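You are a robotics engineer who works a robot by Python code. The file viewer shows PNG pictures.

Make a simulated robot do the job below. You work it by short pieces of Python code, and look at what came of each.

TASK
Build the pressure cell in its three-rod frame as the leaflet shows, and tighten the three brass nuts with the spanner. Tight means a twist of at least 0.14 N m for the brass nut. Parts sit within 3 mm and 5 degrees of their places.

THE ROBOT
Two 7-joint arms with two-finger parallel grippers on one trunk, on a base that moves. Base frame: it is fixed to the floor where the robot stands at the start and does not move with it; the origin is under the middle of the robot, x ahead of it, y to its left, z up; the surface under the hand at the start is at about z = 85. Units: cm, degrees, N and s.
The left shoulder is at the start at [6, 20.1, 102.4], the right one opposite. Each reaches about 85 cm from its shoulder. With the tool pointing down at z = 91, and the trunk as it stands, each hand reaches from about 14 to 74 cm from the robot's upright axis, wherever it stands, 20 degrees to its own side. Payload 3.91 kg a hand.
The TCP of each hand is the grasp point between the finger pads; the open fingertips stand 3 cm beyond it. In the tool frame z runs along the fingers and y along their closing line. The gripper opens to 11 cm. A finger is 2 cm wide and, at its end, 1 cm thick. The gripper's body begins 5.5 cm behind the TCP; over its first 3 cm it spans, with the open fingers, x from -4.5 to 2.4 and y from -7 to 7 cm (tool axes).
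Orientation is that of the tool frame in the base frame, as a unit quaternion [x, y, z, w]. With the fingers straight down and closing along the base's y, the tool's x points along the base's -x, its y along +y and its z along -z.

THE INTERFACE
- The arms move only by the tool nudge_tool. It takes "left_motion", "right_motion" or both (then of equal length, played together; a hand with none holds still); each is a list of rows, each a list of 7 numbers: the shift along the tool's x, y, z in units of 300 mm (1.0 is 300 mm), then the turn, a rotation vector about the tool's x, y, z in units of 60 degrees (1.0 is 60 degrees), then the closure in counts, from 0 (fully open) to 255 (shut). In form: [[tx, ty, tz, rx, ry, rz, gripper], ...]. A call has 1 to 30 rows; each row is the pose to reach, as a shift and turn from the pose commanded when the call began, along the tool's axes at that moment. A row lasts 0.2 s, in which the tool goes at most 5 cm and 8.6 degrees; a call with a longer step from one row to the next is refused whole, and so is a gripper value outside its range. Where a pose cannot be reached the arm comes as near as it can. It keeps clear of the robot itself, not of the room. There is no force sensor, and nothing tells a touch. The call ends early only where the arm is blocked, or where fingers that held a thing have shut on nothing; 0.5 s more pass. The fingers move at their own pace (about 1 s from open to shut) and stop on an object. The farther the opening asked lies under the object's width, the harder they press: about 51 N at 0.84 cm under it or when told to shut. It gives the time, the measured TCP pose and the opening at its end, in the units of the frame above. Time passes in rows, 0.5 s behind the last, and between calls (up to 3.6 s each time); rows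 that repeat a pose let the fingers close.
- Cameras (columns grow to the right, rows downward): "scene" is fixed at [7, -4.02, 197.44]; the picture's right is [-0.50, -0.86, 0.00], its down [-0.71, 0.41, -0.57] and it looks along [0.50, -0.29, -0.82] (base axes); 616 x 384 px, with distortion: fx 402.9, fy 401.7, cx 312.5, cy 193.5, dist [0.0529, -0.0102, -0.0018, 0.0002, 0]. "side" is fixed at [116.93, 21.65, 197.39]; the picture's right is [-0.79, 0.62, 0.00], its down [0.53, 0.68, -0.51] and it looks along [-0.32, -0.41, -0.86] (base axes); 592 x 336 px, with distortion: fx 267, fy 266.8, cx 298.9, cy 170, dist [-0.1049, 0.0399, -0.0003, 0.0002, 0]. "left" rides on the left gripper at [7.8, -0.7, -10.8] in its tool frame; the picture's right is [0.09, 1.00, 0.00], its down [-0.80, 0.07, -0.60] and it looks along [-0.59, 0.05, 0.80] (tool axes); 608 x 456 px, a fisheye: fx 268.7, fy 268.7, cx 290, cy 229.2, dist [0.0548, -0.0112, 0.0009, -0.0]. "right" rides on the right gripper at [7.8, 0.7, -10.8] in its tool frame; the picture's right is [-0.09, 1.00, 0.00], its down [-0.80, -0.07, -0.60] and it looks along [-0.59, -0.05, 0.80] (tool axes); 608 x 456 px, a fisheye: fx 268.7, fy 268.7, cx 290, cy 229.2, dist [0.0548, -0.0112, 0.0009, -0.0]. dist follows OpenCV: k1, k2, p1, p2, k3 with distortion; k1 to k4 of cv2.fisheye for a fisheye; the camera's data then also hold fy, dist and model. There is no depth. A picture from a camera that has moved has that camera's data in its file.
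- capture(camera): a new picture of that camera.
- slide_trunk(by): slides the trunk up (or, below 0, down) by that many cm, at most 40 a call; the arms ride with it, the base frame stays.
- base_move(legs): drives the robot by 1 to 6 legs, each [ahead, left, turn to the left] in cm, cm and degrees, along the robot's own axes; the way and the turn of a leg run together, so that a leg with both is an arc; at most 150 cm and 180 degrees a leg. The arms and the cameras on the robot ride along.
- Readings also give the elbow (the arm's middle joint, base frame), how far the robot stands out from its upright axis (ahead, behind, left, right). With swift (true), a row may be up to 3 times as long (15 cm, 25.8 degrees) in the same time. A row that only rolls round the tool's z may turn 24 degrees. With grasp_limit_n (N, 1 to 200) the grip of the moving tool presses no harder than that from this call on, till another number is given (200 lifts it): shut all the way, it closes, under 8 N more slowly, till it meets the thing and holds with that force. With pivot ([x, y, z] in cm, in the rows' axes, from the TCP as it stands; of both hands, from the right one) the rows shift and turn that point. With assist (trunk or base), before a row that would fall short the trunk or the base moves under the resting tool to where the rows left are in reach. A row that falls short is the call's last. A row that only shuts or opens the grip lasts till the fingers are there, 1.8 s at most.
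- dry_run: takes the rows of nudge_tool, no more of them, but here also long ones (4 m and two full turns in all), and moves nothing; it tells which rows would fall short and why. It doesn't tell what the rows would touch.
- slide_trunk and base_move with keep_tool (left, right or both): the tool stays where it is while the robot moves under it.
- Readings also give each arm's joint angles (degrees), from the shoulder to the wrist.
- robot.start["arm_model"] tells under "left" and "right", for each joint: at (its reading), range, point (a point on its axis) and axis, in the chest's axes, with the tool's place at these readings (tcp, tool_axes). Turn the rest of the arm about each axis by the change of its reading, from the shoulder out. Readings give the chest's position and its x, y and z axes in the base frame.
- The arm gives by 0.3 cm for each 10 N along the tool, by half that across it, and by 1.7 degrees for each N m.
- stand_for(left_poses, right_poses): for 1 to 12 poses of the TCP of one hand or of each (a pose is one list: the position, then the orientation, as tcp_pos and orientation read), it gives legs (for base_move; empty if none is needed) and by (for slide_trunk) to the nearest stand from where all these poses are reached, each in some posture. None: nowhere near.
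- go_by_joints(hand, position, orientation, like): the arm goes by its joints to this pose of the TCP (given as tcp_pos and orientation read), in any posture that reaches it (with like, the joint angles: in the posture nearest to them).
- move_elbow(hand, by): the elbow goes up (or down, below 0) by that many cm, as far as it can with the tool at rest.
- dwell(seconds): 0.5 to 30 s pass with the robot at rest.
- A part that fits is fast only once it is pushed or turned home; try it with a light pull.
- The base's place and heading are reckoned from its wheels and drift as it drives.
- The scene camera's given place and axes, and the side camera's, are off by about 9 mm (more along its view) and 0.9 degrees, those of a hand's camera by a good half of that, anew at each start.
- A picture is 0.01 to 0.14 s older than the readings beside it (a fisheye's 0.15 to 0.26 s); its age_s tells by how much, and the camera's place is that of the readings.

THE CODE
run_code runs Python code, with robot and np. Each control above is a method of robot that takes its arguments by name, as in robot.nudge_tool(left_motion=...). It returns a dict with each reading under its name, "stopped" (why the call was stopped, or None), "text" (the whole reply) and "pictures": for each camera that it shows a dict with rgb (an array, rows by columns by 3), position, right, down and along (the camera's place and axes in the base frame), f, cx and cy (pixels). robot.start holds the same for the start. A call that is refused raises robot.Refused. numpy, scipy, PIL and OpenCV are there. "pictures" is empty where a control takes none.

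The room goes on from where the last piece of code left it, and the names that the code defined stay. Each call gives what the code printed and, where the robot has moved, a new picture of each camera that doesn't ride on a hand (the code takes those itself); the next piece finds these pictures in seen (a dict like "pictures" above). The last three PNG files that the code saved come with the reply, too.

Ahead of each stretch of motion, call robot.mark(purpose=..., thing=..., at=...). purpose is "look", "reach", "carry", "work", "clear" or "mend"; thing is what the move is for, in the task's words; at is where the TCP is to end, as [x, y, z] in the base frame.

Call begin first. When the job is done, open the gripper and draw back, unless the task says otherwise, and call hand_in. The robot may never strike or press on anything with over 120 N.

Request:
begin()

```text
The code runs in /workdir/runs/start0.
time_s: 0.0
left_tcp_pos: [37.63, 1.94, 111.72]
left_orientation: [0.0, 1.0, 0.0, -0.001]
left_width: 11.0
left_joint angles: [-40.0, 20.9, 1.2, 87.3, -15.5, 85.5, 44.2]
left_elbow: [15.36, 23.48, 134.79]
right_tcp_pos: [40.31, -31.9, 115.04]
right_orientation: [0.0, 1.0, 0.001, 0.0]
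right_width: 11.0
right_joint angles: [9.4, 5.2, 11.1, 82.1, -21.1, 93.2, 0.5]
right_elbow: [8.86, -32.0, 133.84]
trunk travel left (down, up): [-46.8, 12.2]
robot x, y, heading: [-0.14, 0.2, 0.0]
stands out: [44.8, 28.7, 30.8, 38.9]
chest position: [0.18, -0.12, 102.4]
chest axes: [[1.0, 0.0, -0.0014], [0.0, 1.0, 0.0006], [0.0014, -0.0006, 1.0]]
at 0 s; pictures: scene, side
```

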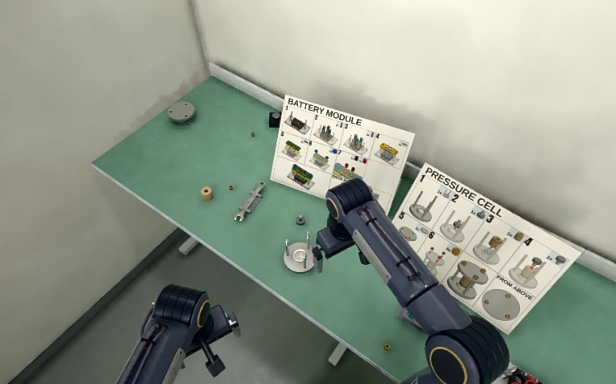

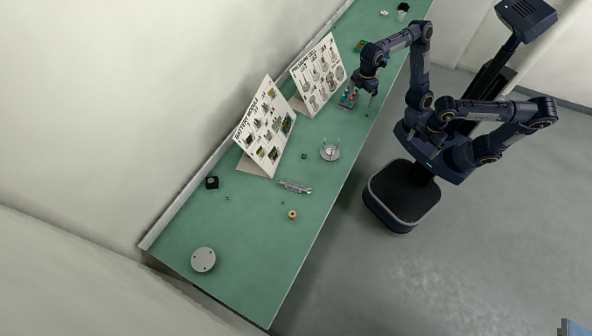

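```python
import cv2, json
from PIL import Image
print(robot.start.keys())
print(robot.start['arm_model'])
P={}
for c in ['scene','side','left','right']:
    r=robot.capture(camera=c)
    P[c]=r['pictures'][c]
    print(c,{k:v for k,v in P[c].items() if k!='rgb'})
    Image.fromarray(P[c]['rgb']).save(f'{c}0.png')
def up(rgb,name,box=None,s=3):
    im=Image.fromarray(rgb)
    if box: im=im.crop(box)
    im.resize((int(im.width*s),int(im.height*s)),Image.LANCZOS).save(name)
up(P['scene']['rgb'],'a.png',None,3)
up(P['left']['rgb'],'b.png',None,2)
up(P['right']['rgb'],'c.png',None,2)
```

```text
dict_keys(['stopped', 'text', 'time_s', 'left_tcp_pos', 'left_orientation', 'left_width', 'left_joint angles', 'left_elbow', 'right_tcp_pos', 'right_orientation', 'right_width', 'right_joint angles', 'right_elbow', 'trunk travel left (down, up)', 'robot x, y, heading', 'stands out', 'chest position', 'chest axes', 'pictures', 'arm_model'])
{'left': {'at': [-39.98, 20.87, 1.21, 87.31, -15.46, 85.5, 44.23], 'range': [[-129.0, 129.0], [-84.0, 118.0], [-147.0, 147.0], [2.0, 152.0], [-164.0, 164.0], [-115.0, 115.0], [-172.0, 172.0]], 'point': [[5.88, 14.68, -15.1], [5.86, 20.21, 0.02], [8.61, 21.28, 9.72], [15.04, 23.79, 32.35], [22.17, 16.85, 31.58], [37.33, 2.09, 29.96], [37.35, 2.09, 22.96]], 'axis': [[-0.0013, 0.3435, 0.9392], [0.6429, 0.7197, -0.2623], [-0.2717, -0.106, -0.9565], [0.6579, 0.705, -0.265], [-0.7144, 0.6955, 0.0767], [0.6976, 0.7165, 0.0008], [-0.0019, 0.0007, 1.0]], 'slides': [False, False, False, False, False, False, False], 'tcp': [37.37, 2.08, 9.46], 'tool_axes': [[-1.0, 0.0, -0.0019], [0.0, 1.0, -0.0007], [0.0019, -0.0007, -1.0]]}, 'right': {'at': [9.41, 5.18, 11.09, 82.11, -21.05, 93.16, 0.53], 'range': [[-129.0, 129.0], [-84.0, 118.0], [-147.0, 147.0], [2.0, 152.0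], [-164.0, 164.0], [-115.0, 115.0], [-172.0, 172.0]], 'point': [[5.88, -14.57, -15.08], [5.86, -20.07, 0.04], [6.75, -23.67, 9.48], [8.83, -32.07, 31.51], [18.8, -31.97, 32.07], [39.98, -31.78, 33.28], [39.99, -31.78, 26.28]], 'axis': [[0.0013, 0.3423, -0.9396], [0.163, 0.927, 0.3379], [0.0878, -0.3548, 0.9308], [-0.029, 0.9331, 0.3584], [0.9984, 0.0092, 0.0569], [-0.0092, 1.0, -0.0002], [0.0017, -0.0002, -1.0]], 'slides': [False, False, False, False, False, False, False], 'tcp': [40.01, -31.78, 12.78], 'tool_axes': [[-1.0, 0.0001, -0.0017], [0.0001, 1.0, -0.0002], [0.0017, -0.0002, -1.0]]}}
scene {'position': array([  7.  ,  -4.02, 197.44]), 'right': array([-0.5027, -0.8645,  0.    ]), 'down': array([-0.7086,  0.412 , -0.5728]), 'along': array([ 0.4952, -0.2879, -0.8197]), 'f': 402.9, 'cx': 312.5, 'cy': 193.5, 'fy': 401.7, 'dist': array([ 0.0529, -0.0102, -0.0018,  0.0002,  0.    ]), 'model': 'radial', 'age_s': 0.046}
side {'position': array([116.93,  21.65, 197.39]), 'right': array([-0.788 ,  0.6157,  0.    ]), 'down': array([ 0.5278,  0.6755, -0.5149]), 'along': array([-0.317 , -0.4058, -0.8572]), 'f': 267.0, 'cx': 298.9, 'cy': 170.0, 'fy': 266.8, 'dist': array([-0.1049,  0.0399, -0.0003,  0.0002,  0.    ]), 'model': 'radial', 'age_s': 0.044}
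left {'position': array([ 29.91,   1.26, 122.63]), 'right': array([-0.0886,  0.996 ,  0.0018]), 'down': array([0.8017, 0.0703, 0.5936]), 'along': array([ 0.5911,  0.054 , -0.8048]), 'f': 268.7, 'cx': 290.0, 'cy': 229.2, 'fy': 268.7, 'dist': array([ 0.0548, -0.0112,  0.0009, -0.    ]), 'model': 'fisheye', 'age_s': 0.238}
right {'position': array([ 32.48, -31.34, 126.04]), 'right': array([8.670e-02, 9.962e-01, 3.000e-04]), 'down': array([ 0.802 , -0.07  ,  0.5932]), 'along': array([ 0.591 , -0.0512, -0.8051]), 'f': 268.7, 'cx': 290.0, 'cy': 229.2, 'fy': 268.7, 'dist': array([ 0.0548, -0.0112,  0.0009, -0.    ]), 'model': 'fisheye', 'age_s': 0.162}
at 0 s; pictures: a.png, b.png, c.png
```

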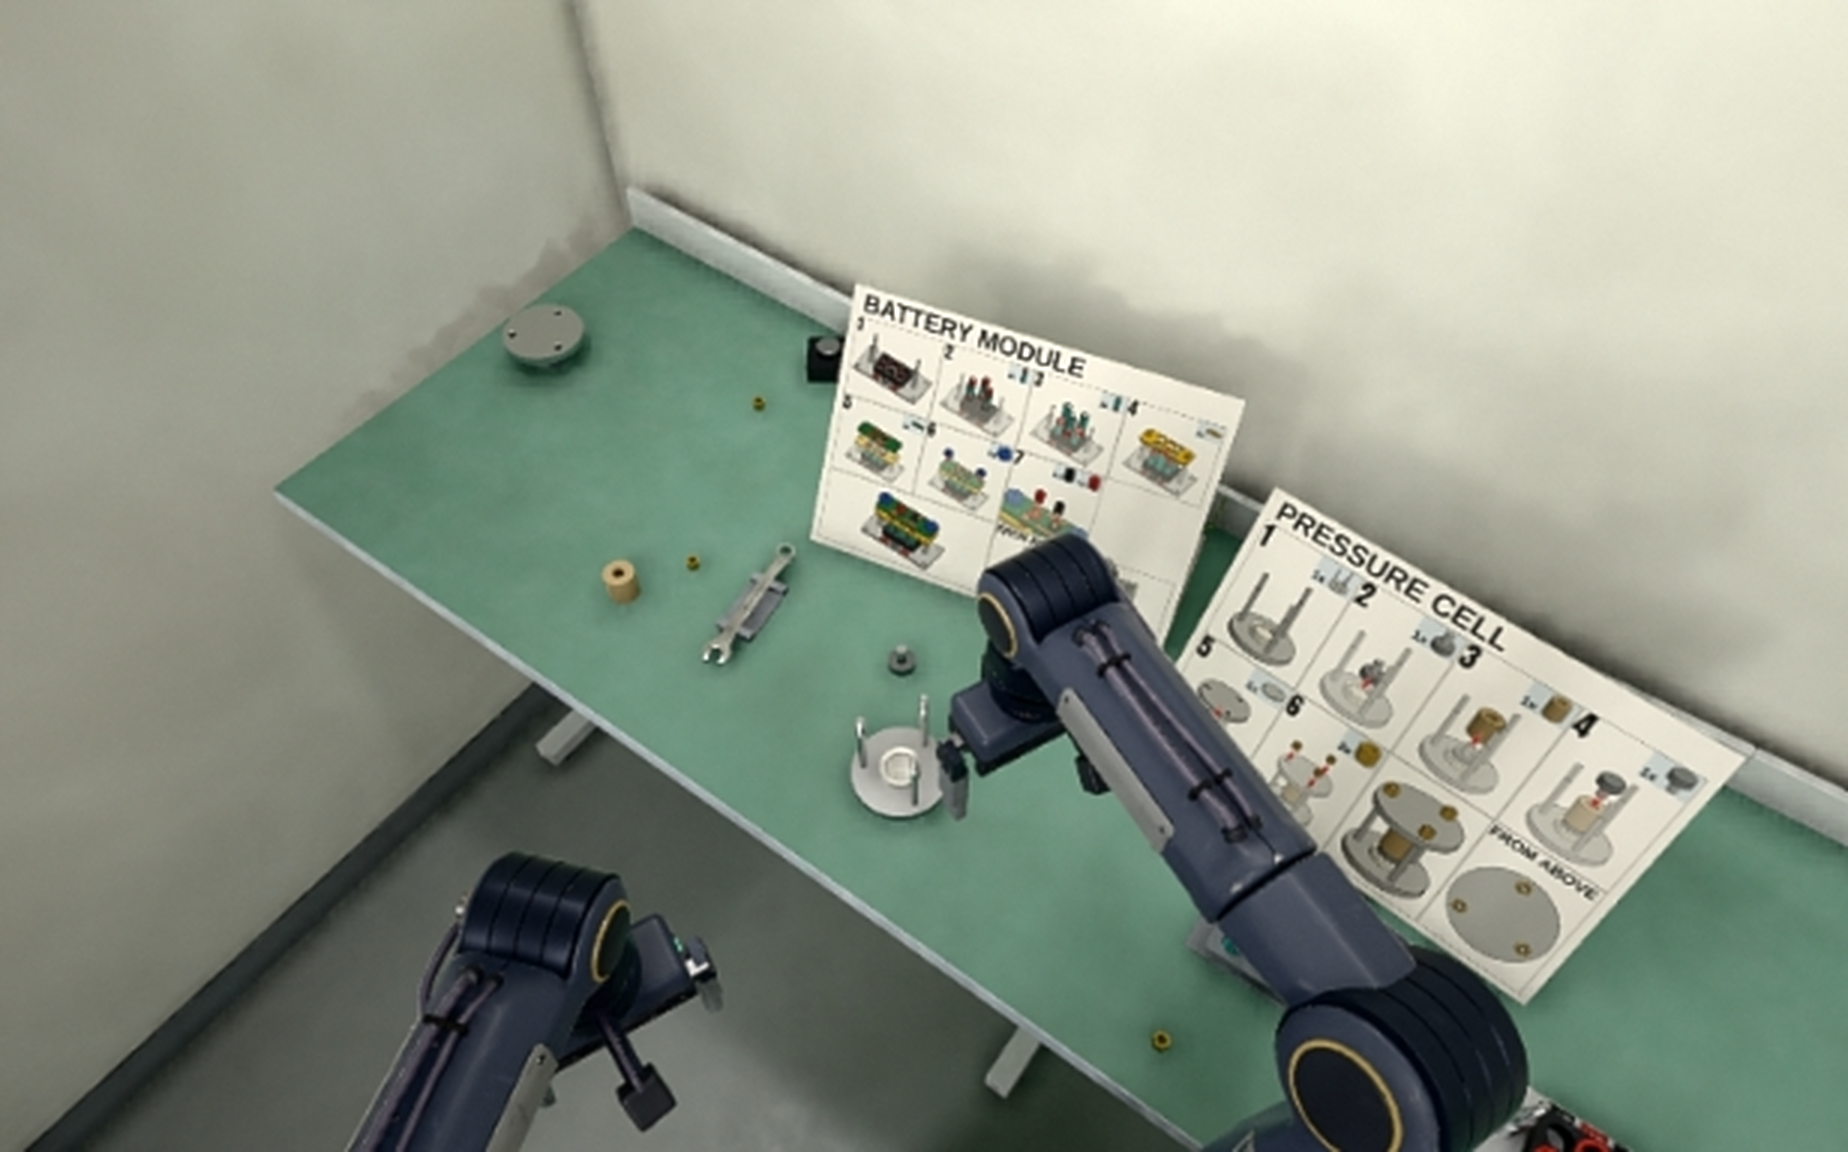

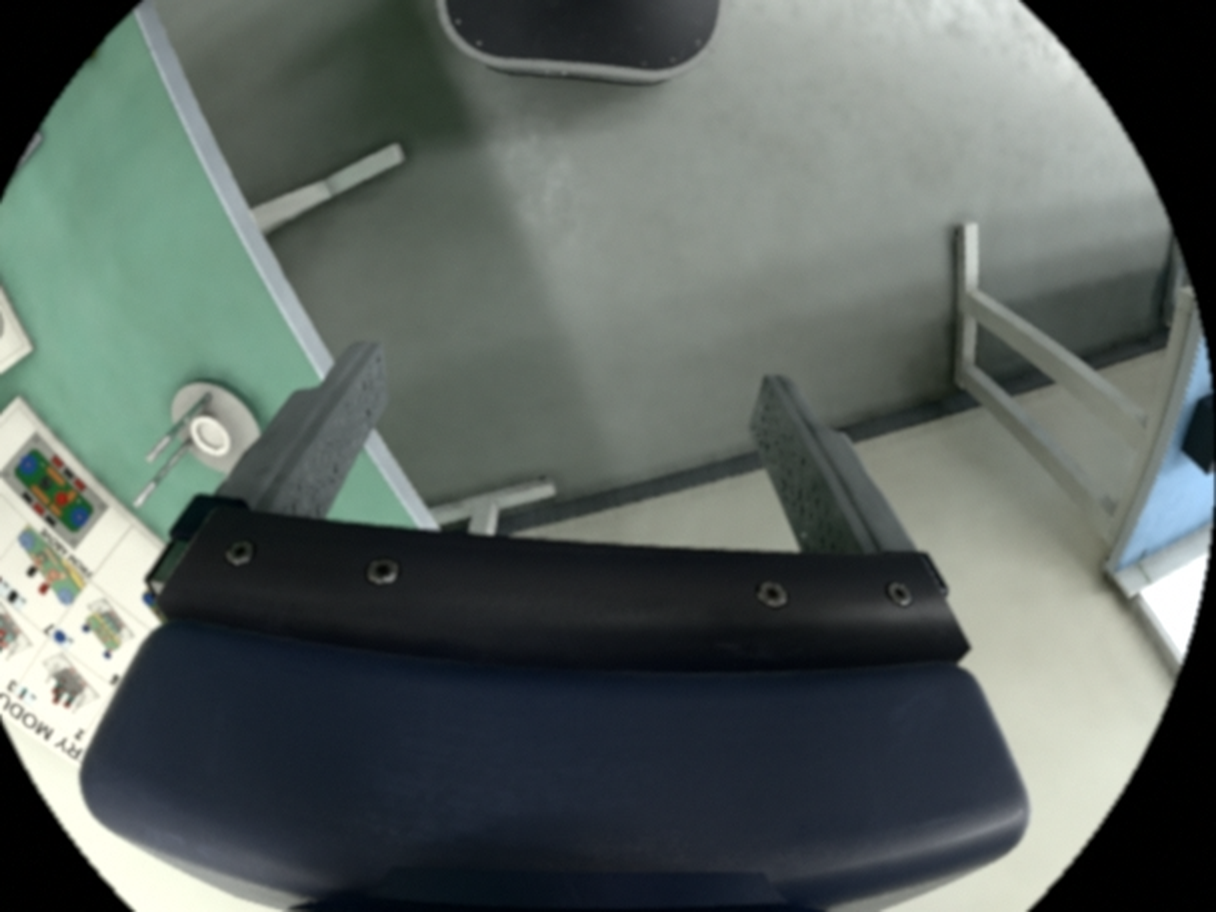

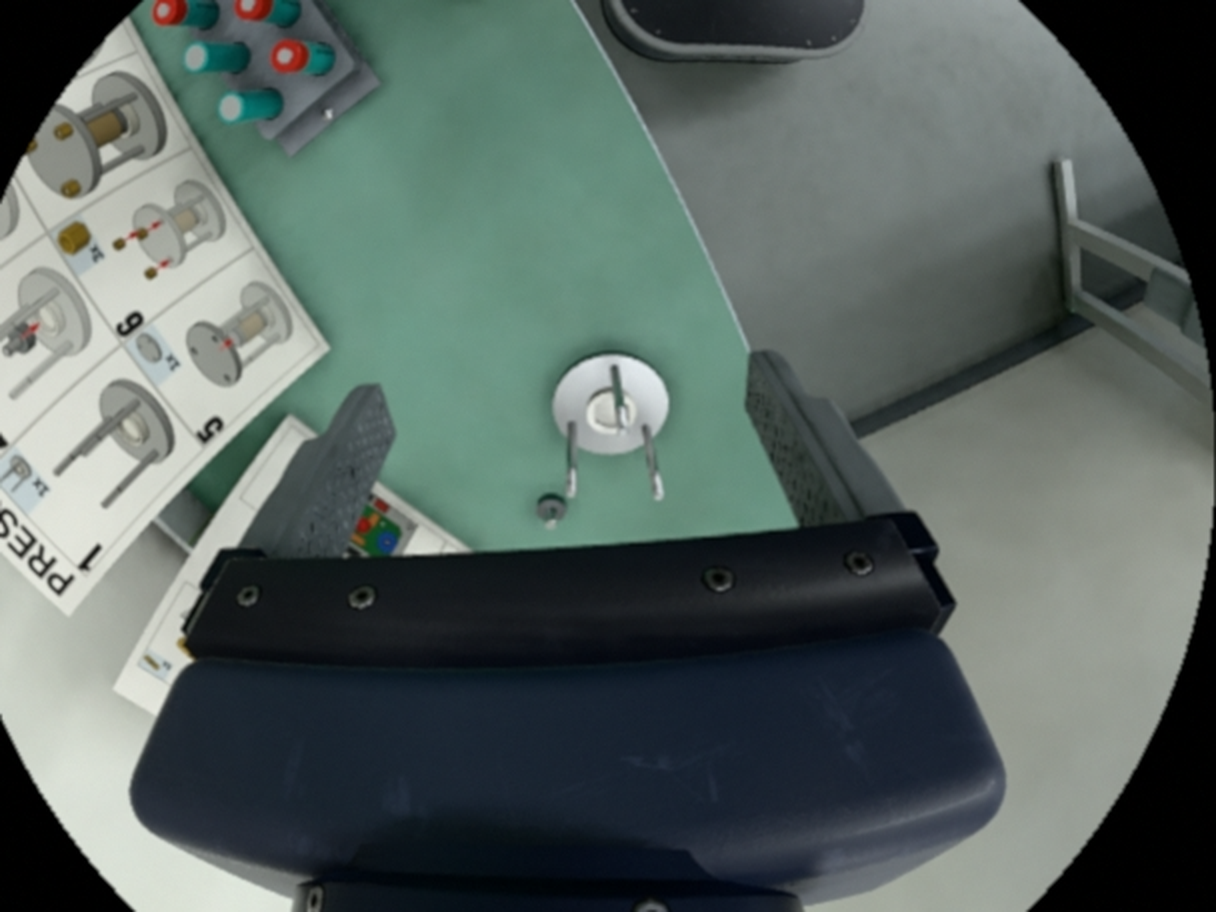

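```python
def avg(cam,n=6):
    ps=[robot.capture(camera=cam)['pictures'][cam] for i in range(n)]
    p=dict(ps[0]); p['rgb']=np.clip(np.mean([q['rgb'].astype(float) for q in ps],0)+.5,0,255).astype(np.uint8)
    p['noise']=np.std(ps[0]['rgb'].astype(float)-ps[1]['rgb'])
    return p
for c in P: P[c]=avg(c); print(P[c]['noise'])
up(P['scene']['rgb'],'a.png',(385,155,595,345),7)
up(P['side']['rgb'],'b.png',(170,0,450,300),5)
up(P['scene']['rgb'],'c.png',(150,80,350,290),7)
```

```text
1.1037065755559856
1.0805049272009957
5.223402198385855
8.33308385868592
at 0 s; pictures: a.png, b.png, c.png
```

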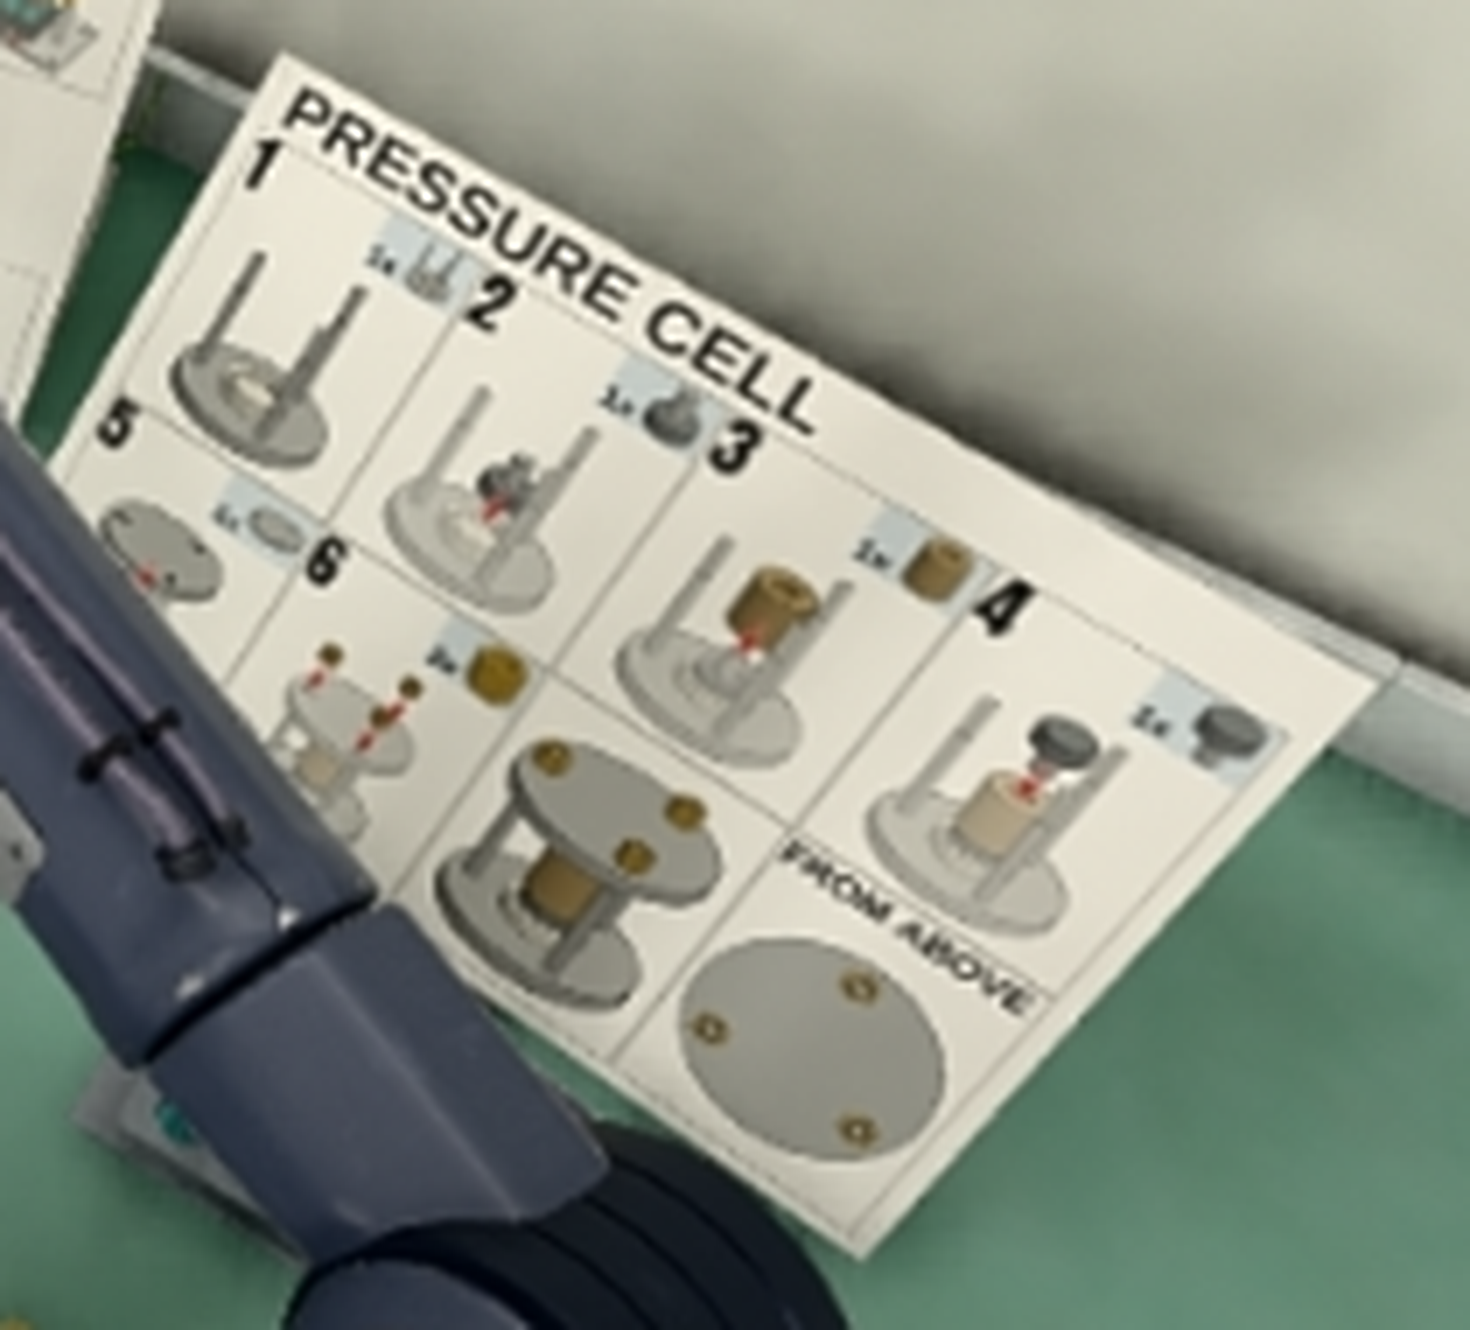

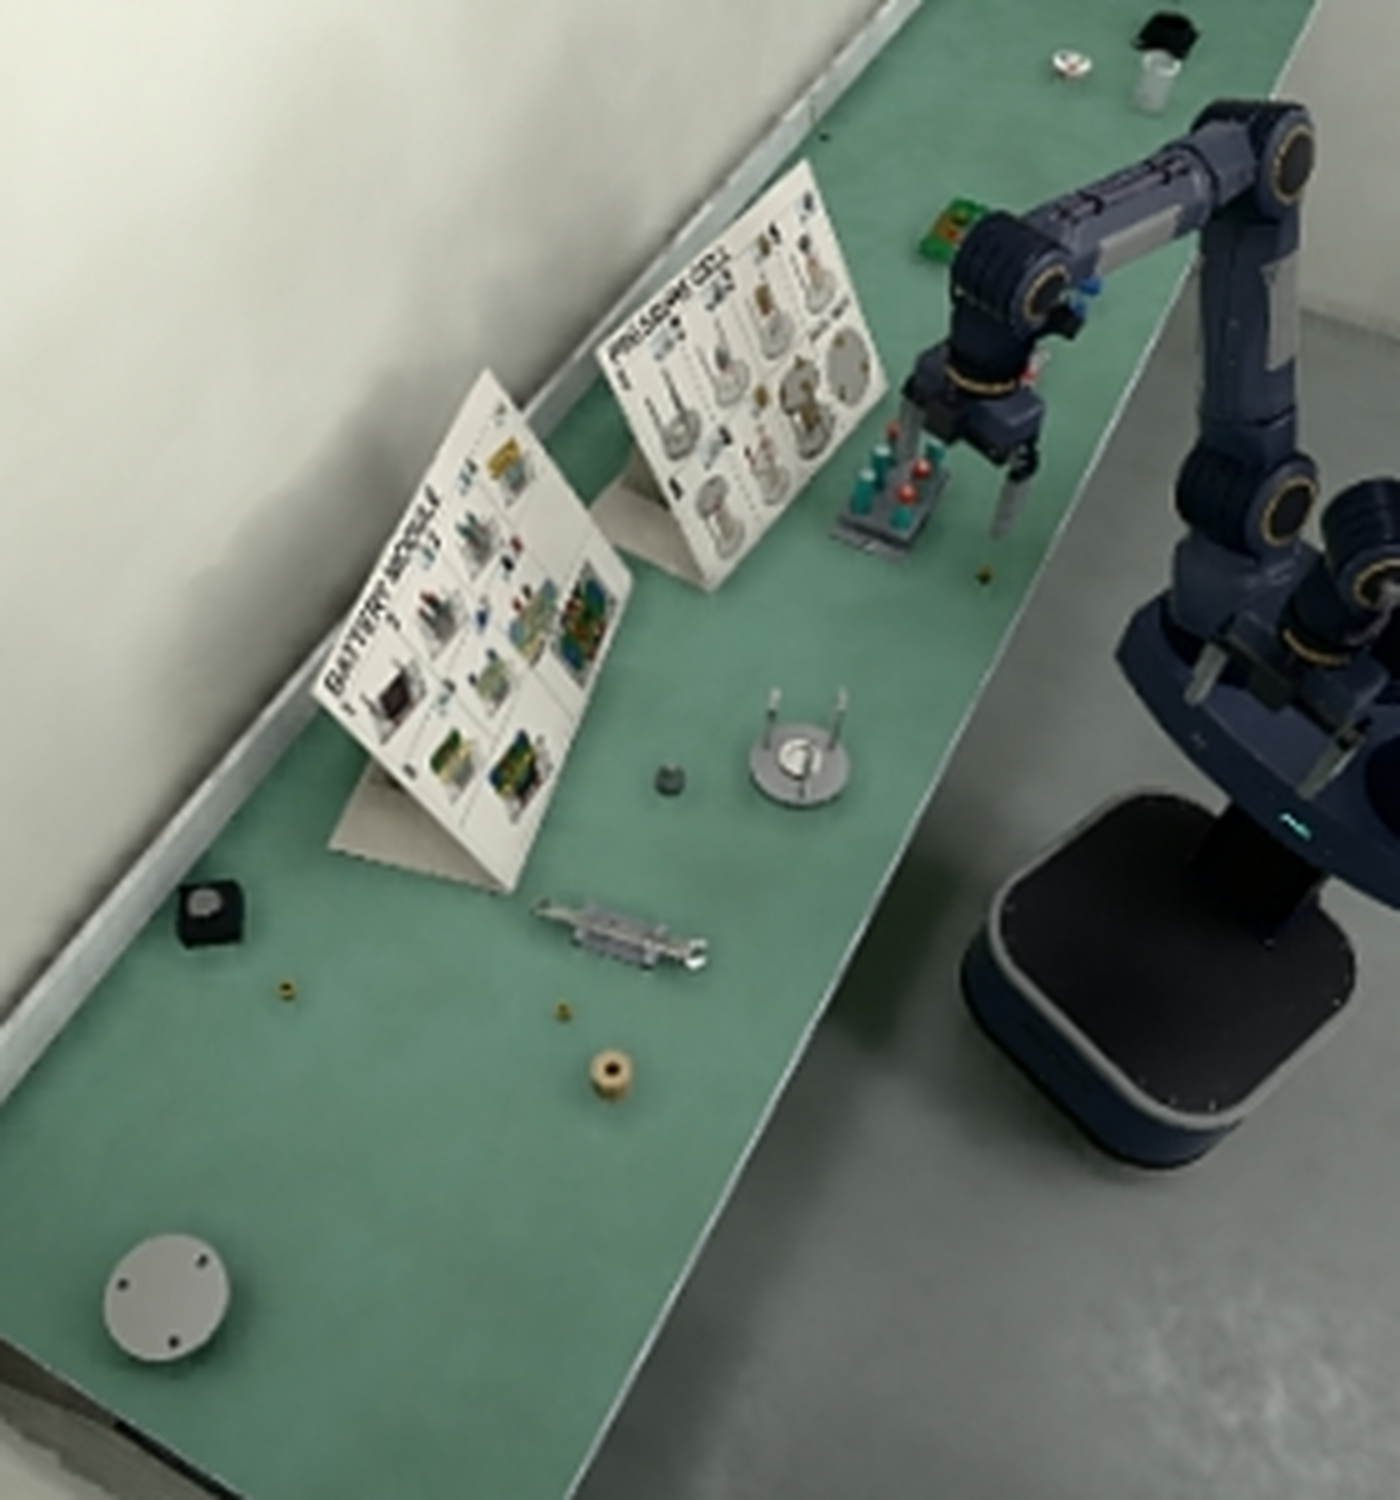

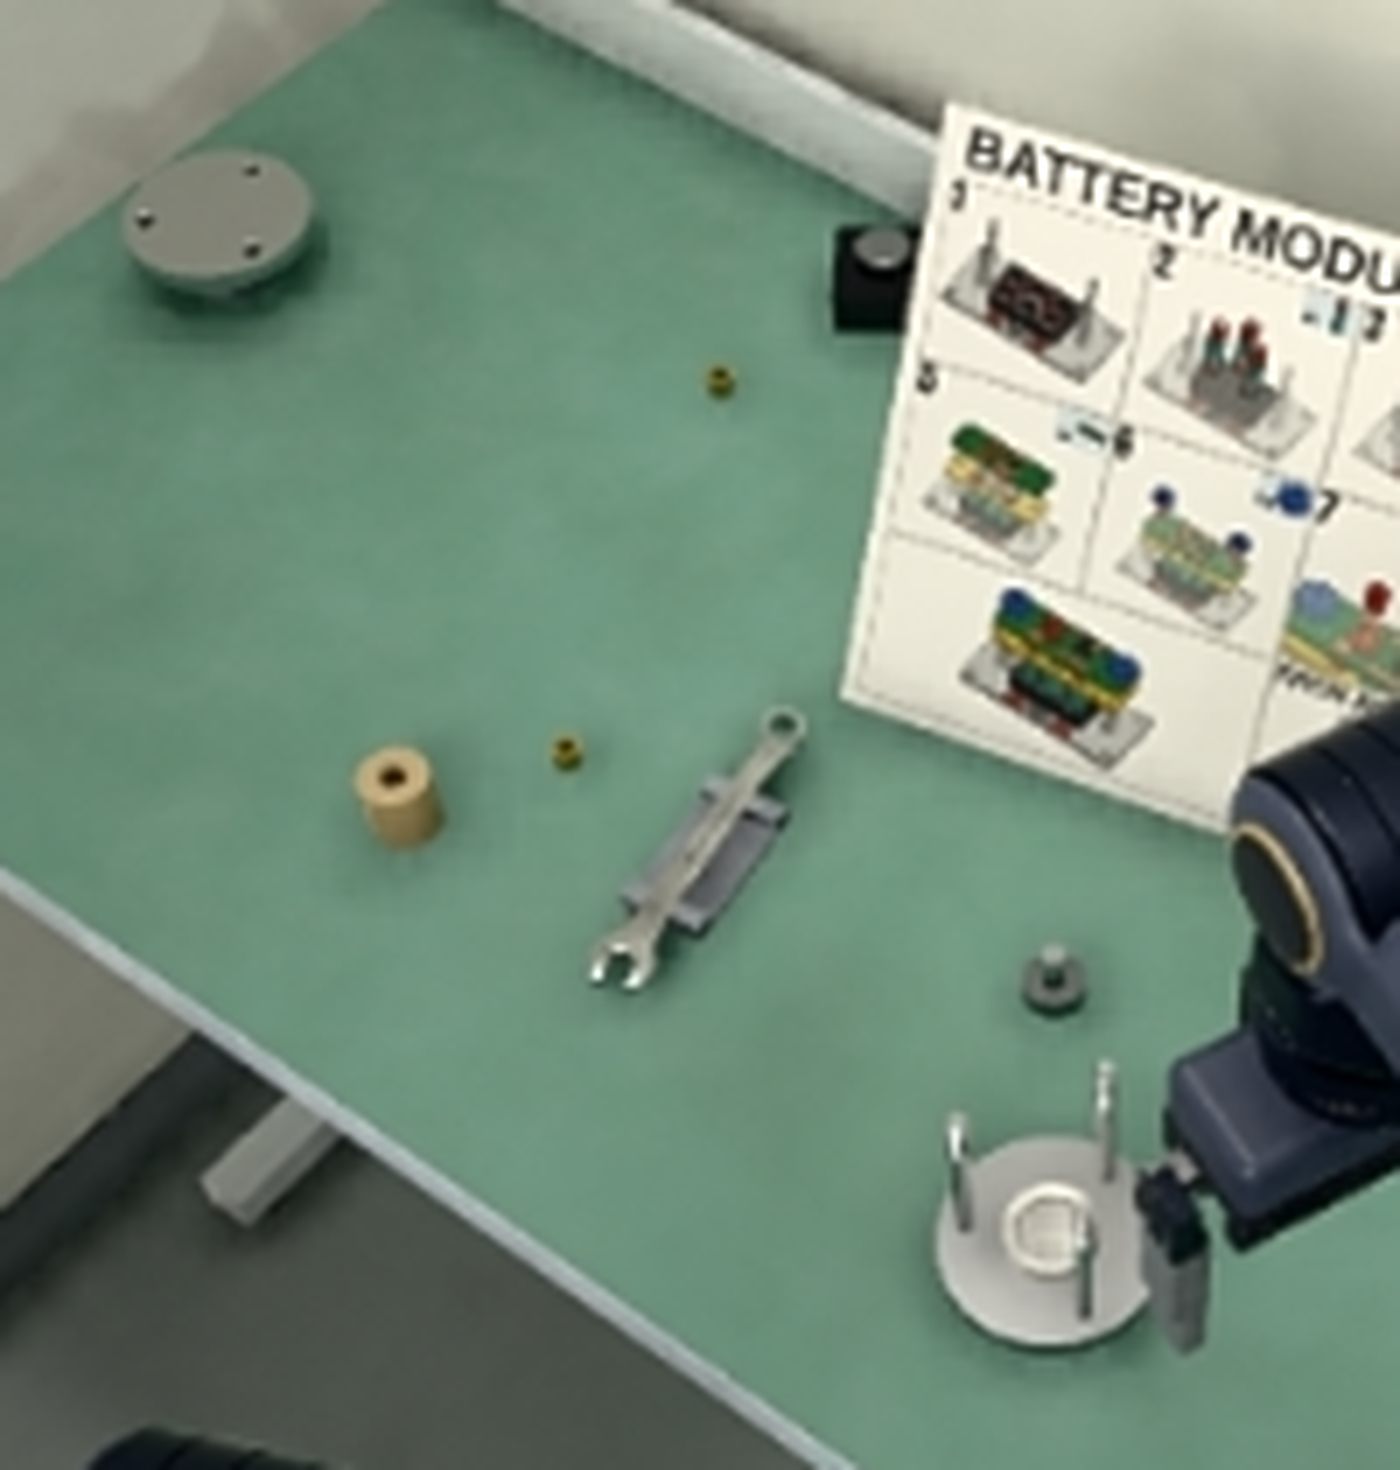

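```python
from scipy.spatial.transform import Rotation as Rot
def Kmat(p): return np.array([[p['f'],0,p['cx']],[0,p['fy'],p['cy']],[0,0,1.]])
def Rc(p):
    R=np.stack([p['right'],p['down'],p['along']],1); u,s,vt=np.linalg.svd(R); return u@vt
def ray(p,uv):
    a=np.array(uv,float).reshape(-1,1,2)
    if p['model']=='fisheye':
        x=(a[:,0,0]-p['cx'])/p['f'];y=(a[:,0,1]-p['cy'])/p['fy'];rd=np.hypot(x,y);th=rd.copy();k=p['dist']
        for i in range(30): th=rd/(1+k[0]*th**2+k[1]*th**4+k[2]*th**6+k[3]*th**8)
        s=np.sin(th)/np.maximum(rd,1e-9); d=np.stack([x*s,y*s,np.cos(th)],1)
    else:
        n=cv2.undistortPoints(a,Kmat(p),np.array(p['dist'],float)).reshape(-1,2); d=np.c_[n,np.ones(len(n))]
    d=d@Rc(p).T; d/=np.linalg.norm(d,axis=1)[:,None]
    return d[0] if np.ndim(uv)==1 else d
def proj(p,X):
    X=np.array(X,float); Y=(X.reshape(-1,3)-p['position'])@Rc(p)
    k=p['dist']
    if p['model']=='fisheye':
        r=np.hypot(Y[:,0],Y[:,1]);th=np.arctan2(r,Y[:,2]);rd=th*(1+k[0]*th**2+k[1]*th**4+k[2]*th**6+k[3]*th**8)
        uv=np.stack([p['cx']+p['f']*rd*Y[:,0]/np.maximum(r,1e-9),p['cy']+p['fy']*rd*Y[:,1]/np.maximum(r,1e-9)],1)
    else:
        uv=cv2.projectPoints(Y,np.zeros(3),np.zeros(3),Kmat(p),np.array(k,float))[0].reshape(-1,2)
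    return uv[0] if X.ndim==1 else uv
def onz(p,uv,z):
    d=ray(p,uv); t=(z-p['position'][2])/d[...,2]; return p['position']+d*np.array(t)[...,None]
def tri(obs):
    A=np.zeros((3,3));b=np.zeros(3)
    for p,uv in obs:
        d=ray(p,uv);M=np.eye(3)-np.outer(d,d);A+=M;b+=M@p['position']
    X=np.linalg.solve(A,b)
    return X,[float(np.linalg.norm(np.cross(X-p['position'],ray(p,uv)))) for p,uv in obs]
np.set_printoptions(precision=2,suppress=True,linewidth=150)
sc=lambda x,y:(150+x/7-.5,80+y/7-.5)
sd=lambda x,y:(170+x/5-.5,y/5-.5)
pts={'plate':(sc(219,214),sd(167,1298)),'h1':(sc(145,220),sd(173,1342)),'h2':(sc(252,171),sd(123,1283)),'h3':(sc(252,250),sd(202,1261)),
'up':(sc(882,243),sd(204,902)),'nutA':(sc(720,375),sd(286,989)),'nutB':(sc(566,746),sd(562,1010)),'sleeve':(sc(393,776),sd(612,1069)),
'ring':(sc(783,724),sd(543,908)),'jaw':(sc(620,968),sd(696,954)),'low':(sc(1053,955),sd(669,770)),'cup':(sc(1050,1228),sd(800,757)),
'nutC':((1161/3-.5,1039/3-.5),sd(985,574)),'rod1':(sc(955,1115),sd(808,752)),'rod2':(sc(1106,1065),sd(775,691)),'rod3':(sc(1083,1232),sd(843,690)),
'bl_bl':(sc(841,697),sd(513,892)),'bl_tl':(sc(948,102),sd(311,692)),'bl_tr':((1245/3-.5,401/3-.5),sd(486,368)),'pl_tl':((1275/3-.5,488/3-.5),sd(595,351)),'pl_tr':((1747/3-.5,757/3-.5),sd(806,159)),'pl_br':((1524/3-.5,1003/3-.5),sd(887,388)),
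'corner':((275/3-.5,489/3-.5),(267,330))}
for k,(a,b) in pts.items():
    print(k,*tri([(P['scene'],a),(P['side'],b)]))
print('edge',onz(P['scene'],(1200/3,1148/3),85),onz(P['side'],sd(1320,0),85))
print('feet',onz(P['scene'],(995/3,1085/3),2),onz(P['scene'],(548/3,755/3),2), onz(P['left'],(200,77),2),onz(P['left'],(276,244),2),onz(P['left'],(483,113),2),onz(P['left'],(483,190),2))
print('wall',onz(P['scene'],(30/3,1150/3),0),onz(P['left'],(350,238),0),onz(P['left'],(450,212),0))
up(np.ascontiguousarray(P['right']['rgb'][::-1,::-1]),'a.png',(608-200,456-330,608,456),5)
up(P['right']['rgb'],'b.png',(250,160,360,280),10)
```

```text
plate [132.86 -19.5   88.26] [1.1829680750448506, 1.1829680750448415]
h1 [134.08 -15.92  88.56] [1.2779678370135286, 1.2779678370135352]
h2 [135.09 -22.42  88.53] [1.403443682221884, 1.4034436822218859]
h3 [129.   -20.15  88.62] [1.3047021439882907, 1.3047021439882873]
up [112.66 -49.86  88.56] [1.1714203619255117, 1.1714203619255024]
nutA [110.86 -38.9   85.59] [1.200961615556043, 1.2009616155560523]
nutB [ 91.88 -21.63  85.63] [1.116777829349769, 1.1167778293497752]
sleeve [ 92.33 -13.44  88.23] [1.0804442892373467, 1.0804442892373445]
ring [ 87.27 -31.11  86.29] [0.9809593825952904, 0.9809593825952836]
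jaw [ 78.69 -18.58  85.74] [1.0503470636957217, 1.0503470636957328]
low [ 68.44 -35.76  87.15] [0.9234486589127517, 0.9234486589127507]
cup [ 56.66 -29.12  86.5 ] [1.0108690935180251, 1.0108690935180253]
nutC [ 22.08 -36.38  84.69] [0.7410653562439402, 0.741065356243947]
rod1 [ 59.72 -26.15  93.88] [0.5277476383916865, 0.5277476383916773]
rod2 [ 58.13 -32.66  95.12] [0.7668132500068741, 0.7668132500068788]
rod3 [ 52.38 -28.62  94.44] [1.1782660425524885, 1.1782660425524962]
bl_bl [ 88.21 -34.73  85.16] [1.096613848724923, 1.0966138487249126]
bl_tl [ 97.23 -47.02 111.19] [0.9263979724693182, 0.9263979724693002]
bl_tr [ 63.36 -71.79 110.95] [0.7711792038928241, 0.7711792038928071]
pl_tl [ 53.32 -67.39 110.81] [0.7513341560633258, 0.7513341560633416]
pl_tr [ 13.33 -81.04 110.54] [0.32298771624470757, 0.3229877162447192]
pl_br [  8.44 -66.88  84.1 ] [0.6297064410932591, 0.6297064410932488]
corner [127.17  16.73  84.08] [1.0480451756360782, 1.0480451756360725]
edge [ 12.91 -33.15  85.  ] [-124.66  -96.27   85.  ]
feet [ 39.66 -33.09   2.  ] [127.02   6.49   2.  ] [ 40.69 -36.52   2.  ] [129.89   2.18   2.  ] [37.85 99.46  2.  ] [ 80.14 119.68   2.  ]
wall [104.66  92.73   0.  ] [123.32  45.33   0.  ] [ 98.78 104.17   0.  ]
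at 0 s; pictures: a.png, b.png
```

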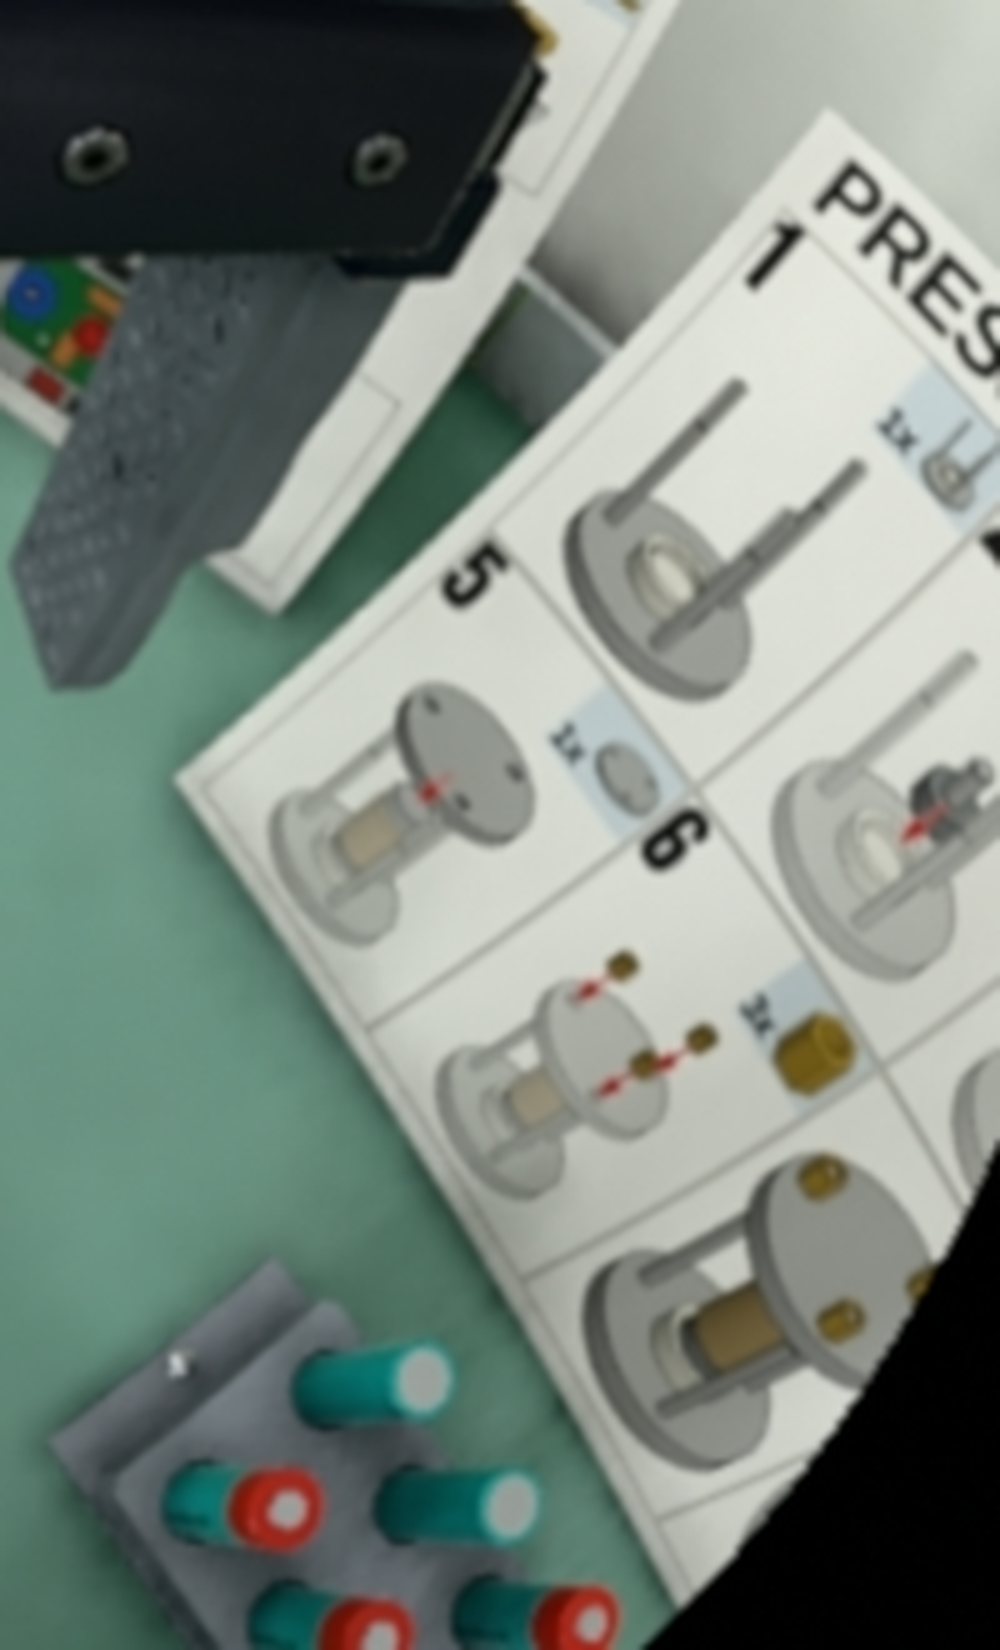

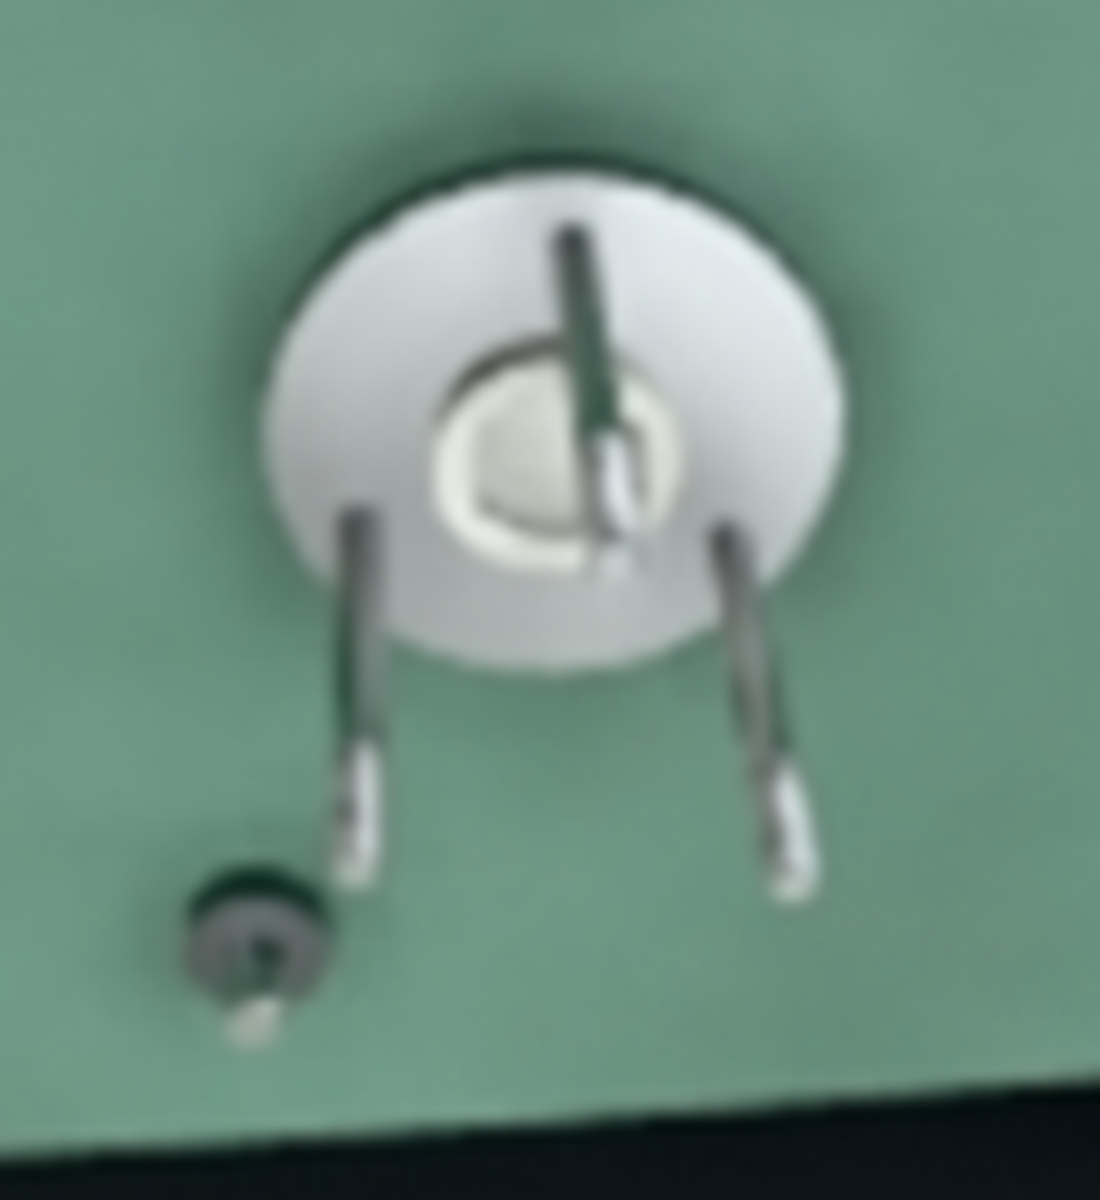

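```python
r=robot.capture(camera='right'); print(r['text']); print({k:v for k,v in r.items() if k not in('pictures','text')})
def overlay(p,name,box,s,pts=(),lines=()):
    im=Image.fromarray(p['rgb']).crop(box); im=np.array(im.resize((int(im.width*s),int(im.height*s)),Image.BICUBIC))
    f=lambda X:((proj(p,X)+.5-np.array(box[:2]))*s-.5)
    for X,t in pts:
        q=f(X); cv2.circle(im,(int(round(q[0])),int(round(q[1]))),2,(255,0,0),-1); cv2.putText(im,t,(int(q[0])+4,int(q[1])),0,.45,(255,255,0),1)
    for L in lines:
        cv2.polylines(im,[np.round(f(np.array(L))*16).astype(np.int32)],False,(255,0,0),1,cv2.LINE_AA,4)
    if name: Image.fromarray(im).save(name)
    return im
q=dict(P['side']); q['rgb']=(255*(q['rgb']/255.)**.55).astype(np.uint8)
overlay(q,'a.png',(340,0,580,250),5,[((6,20.1,102.4),'LS'),((6,-20.1,102.4),'RS'),((6,14.6,87.3),'J1'),((6,-14.6,87.3),'J1'),((15,0,80),'15,80'),((20,0,80),'20,80'),((15,0,70),'15,70'),((15,0,90),'15,90'),((28,0,20),'28,20'),((0,0,20),'0,20')])
try:
    import inspect
    print([m for m in dir(robot) if not m.startswith('_')])
except Exception as e: print(e)
```

```text
taken
{'stopped': None, 'taken': ''}
['Refused', 'start']
at 0 s; pictures: a.png
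```

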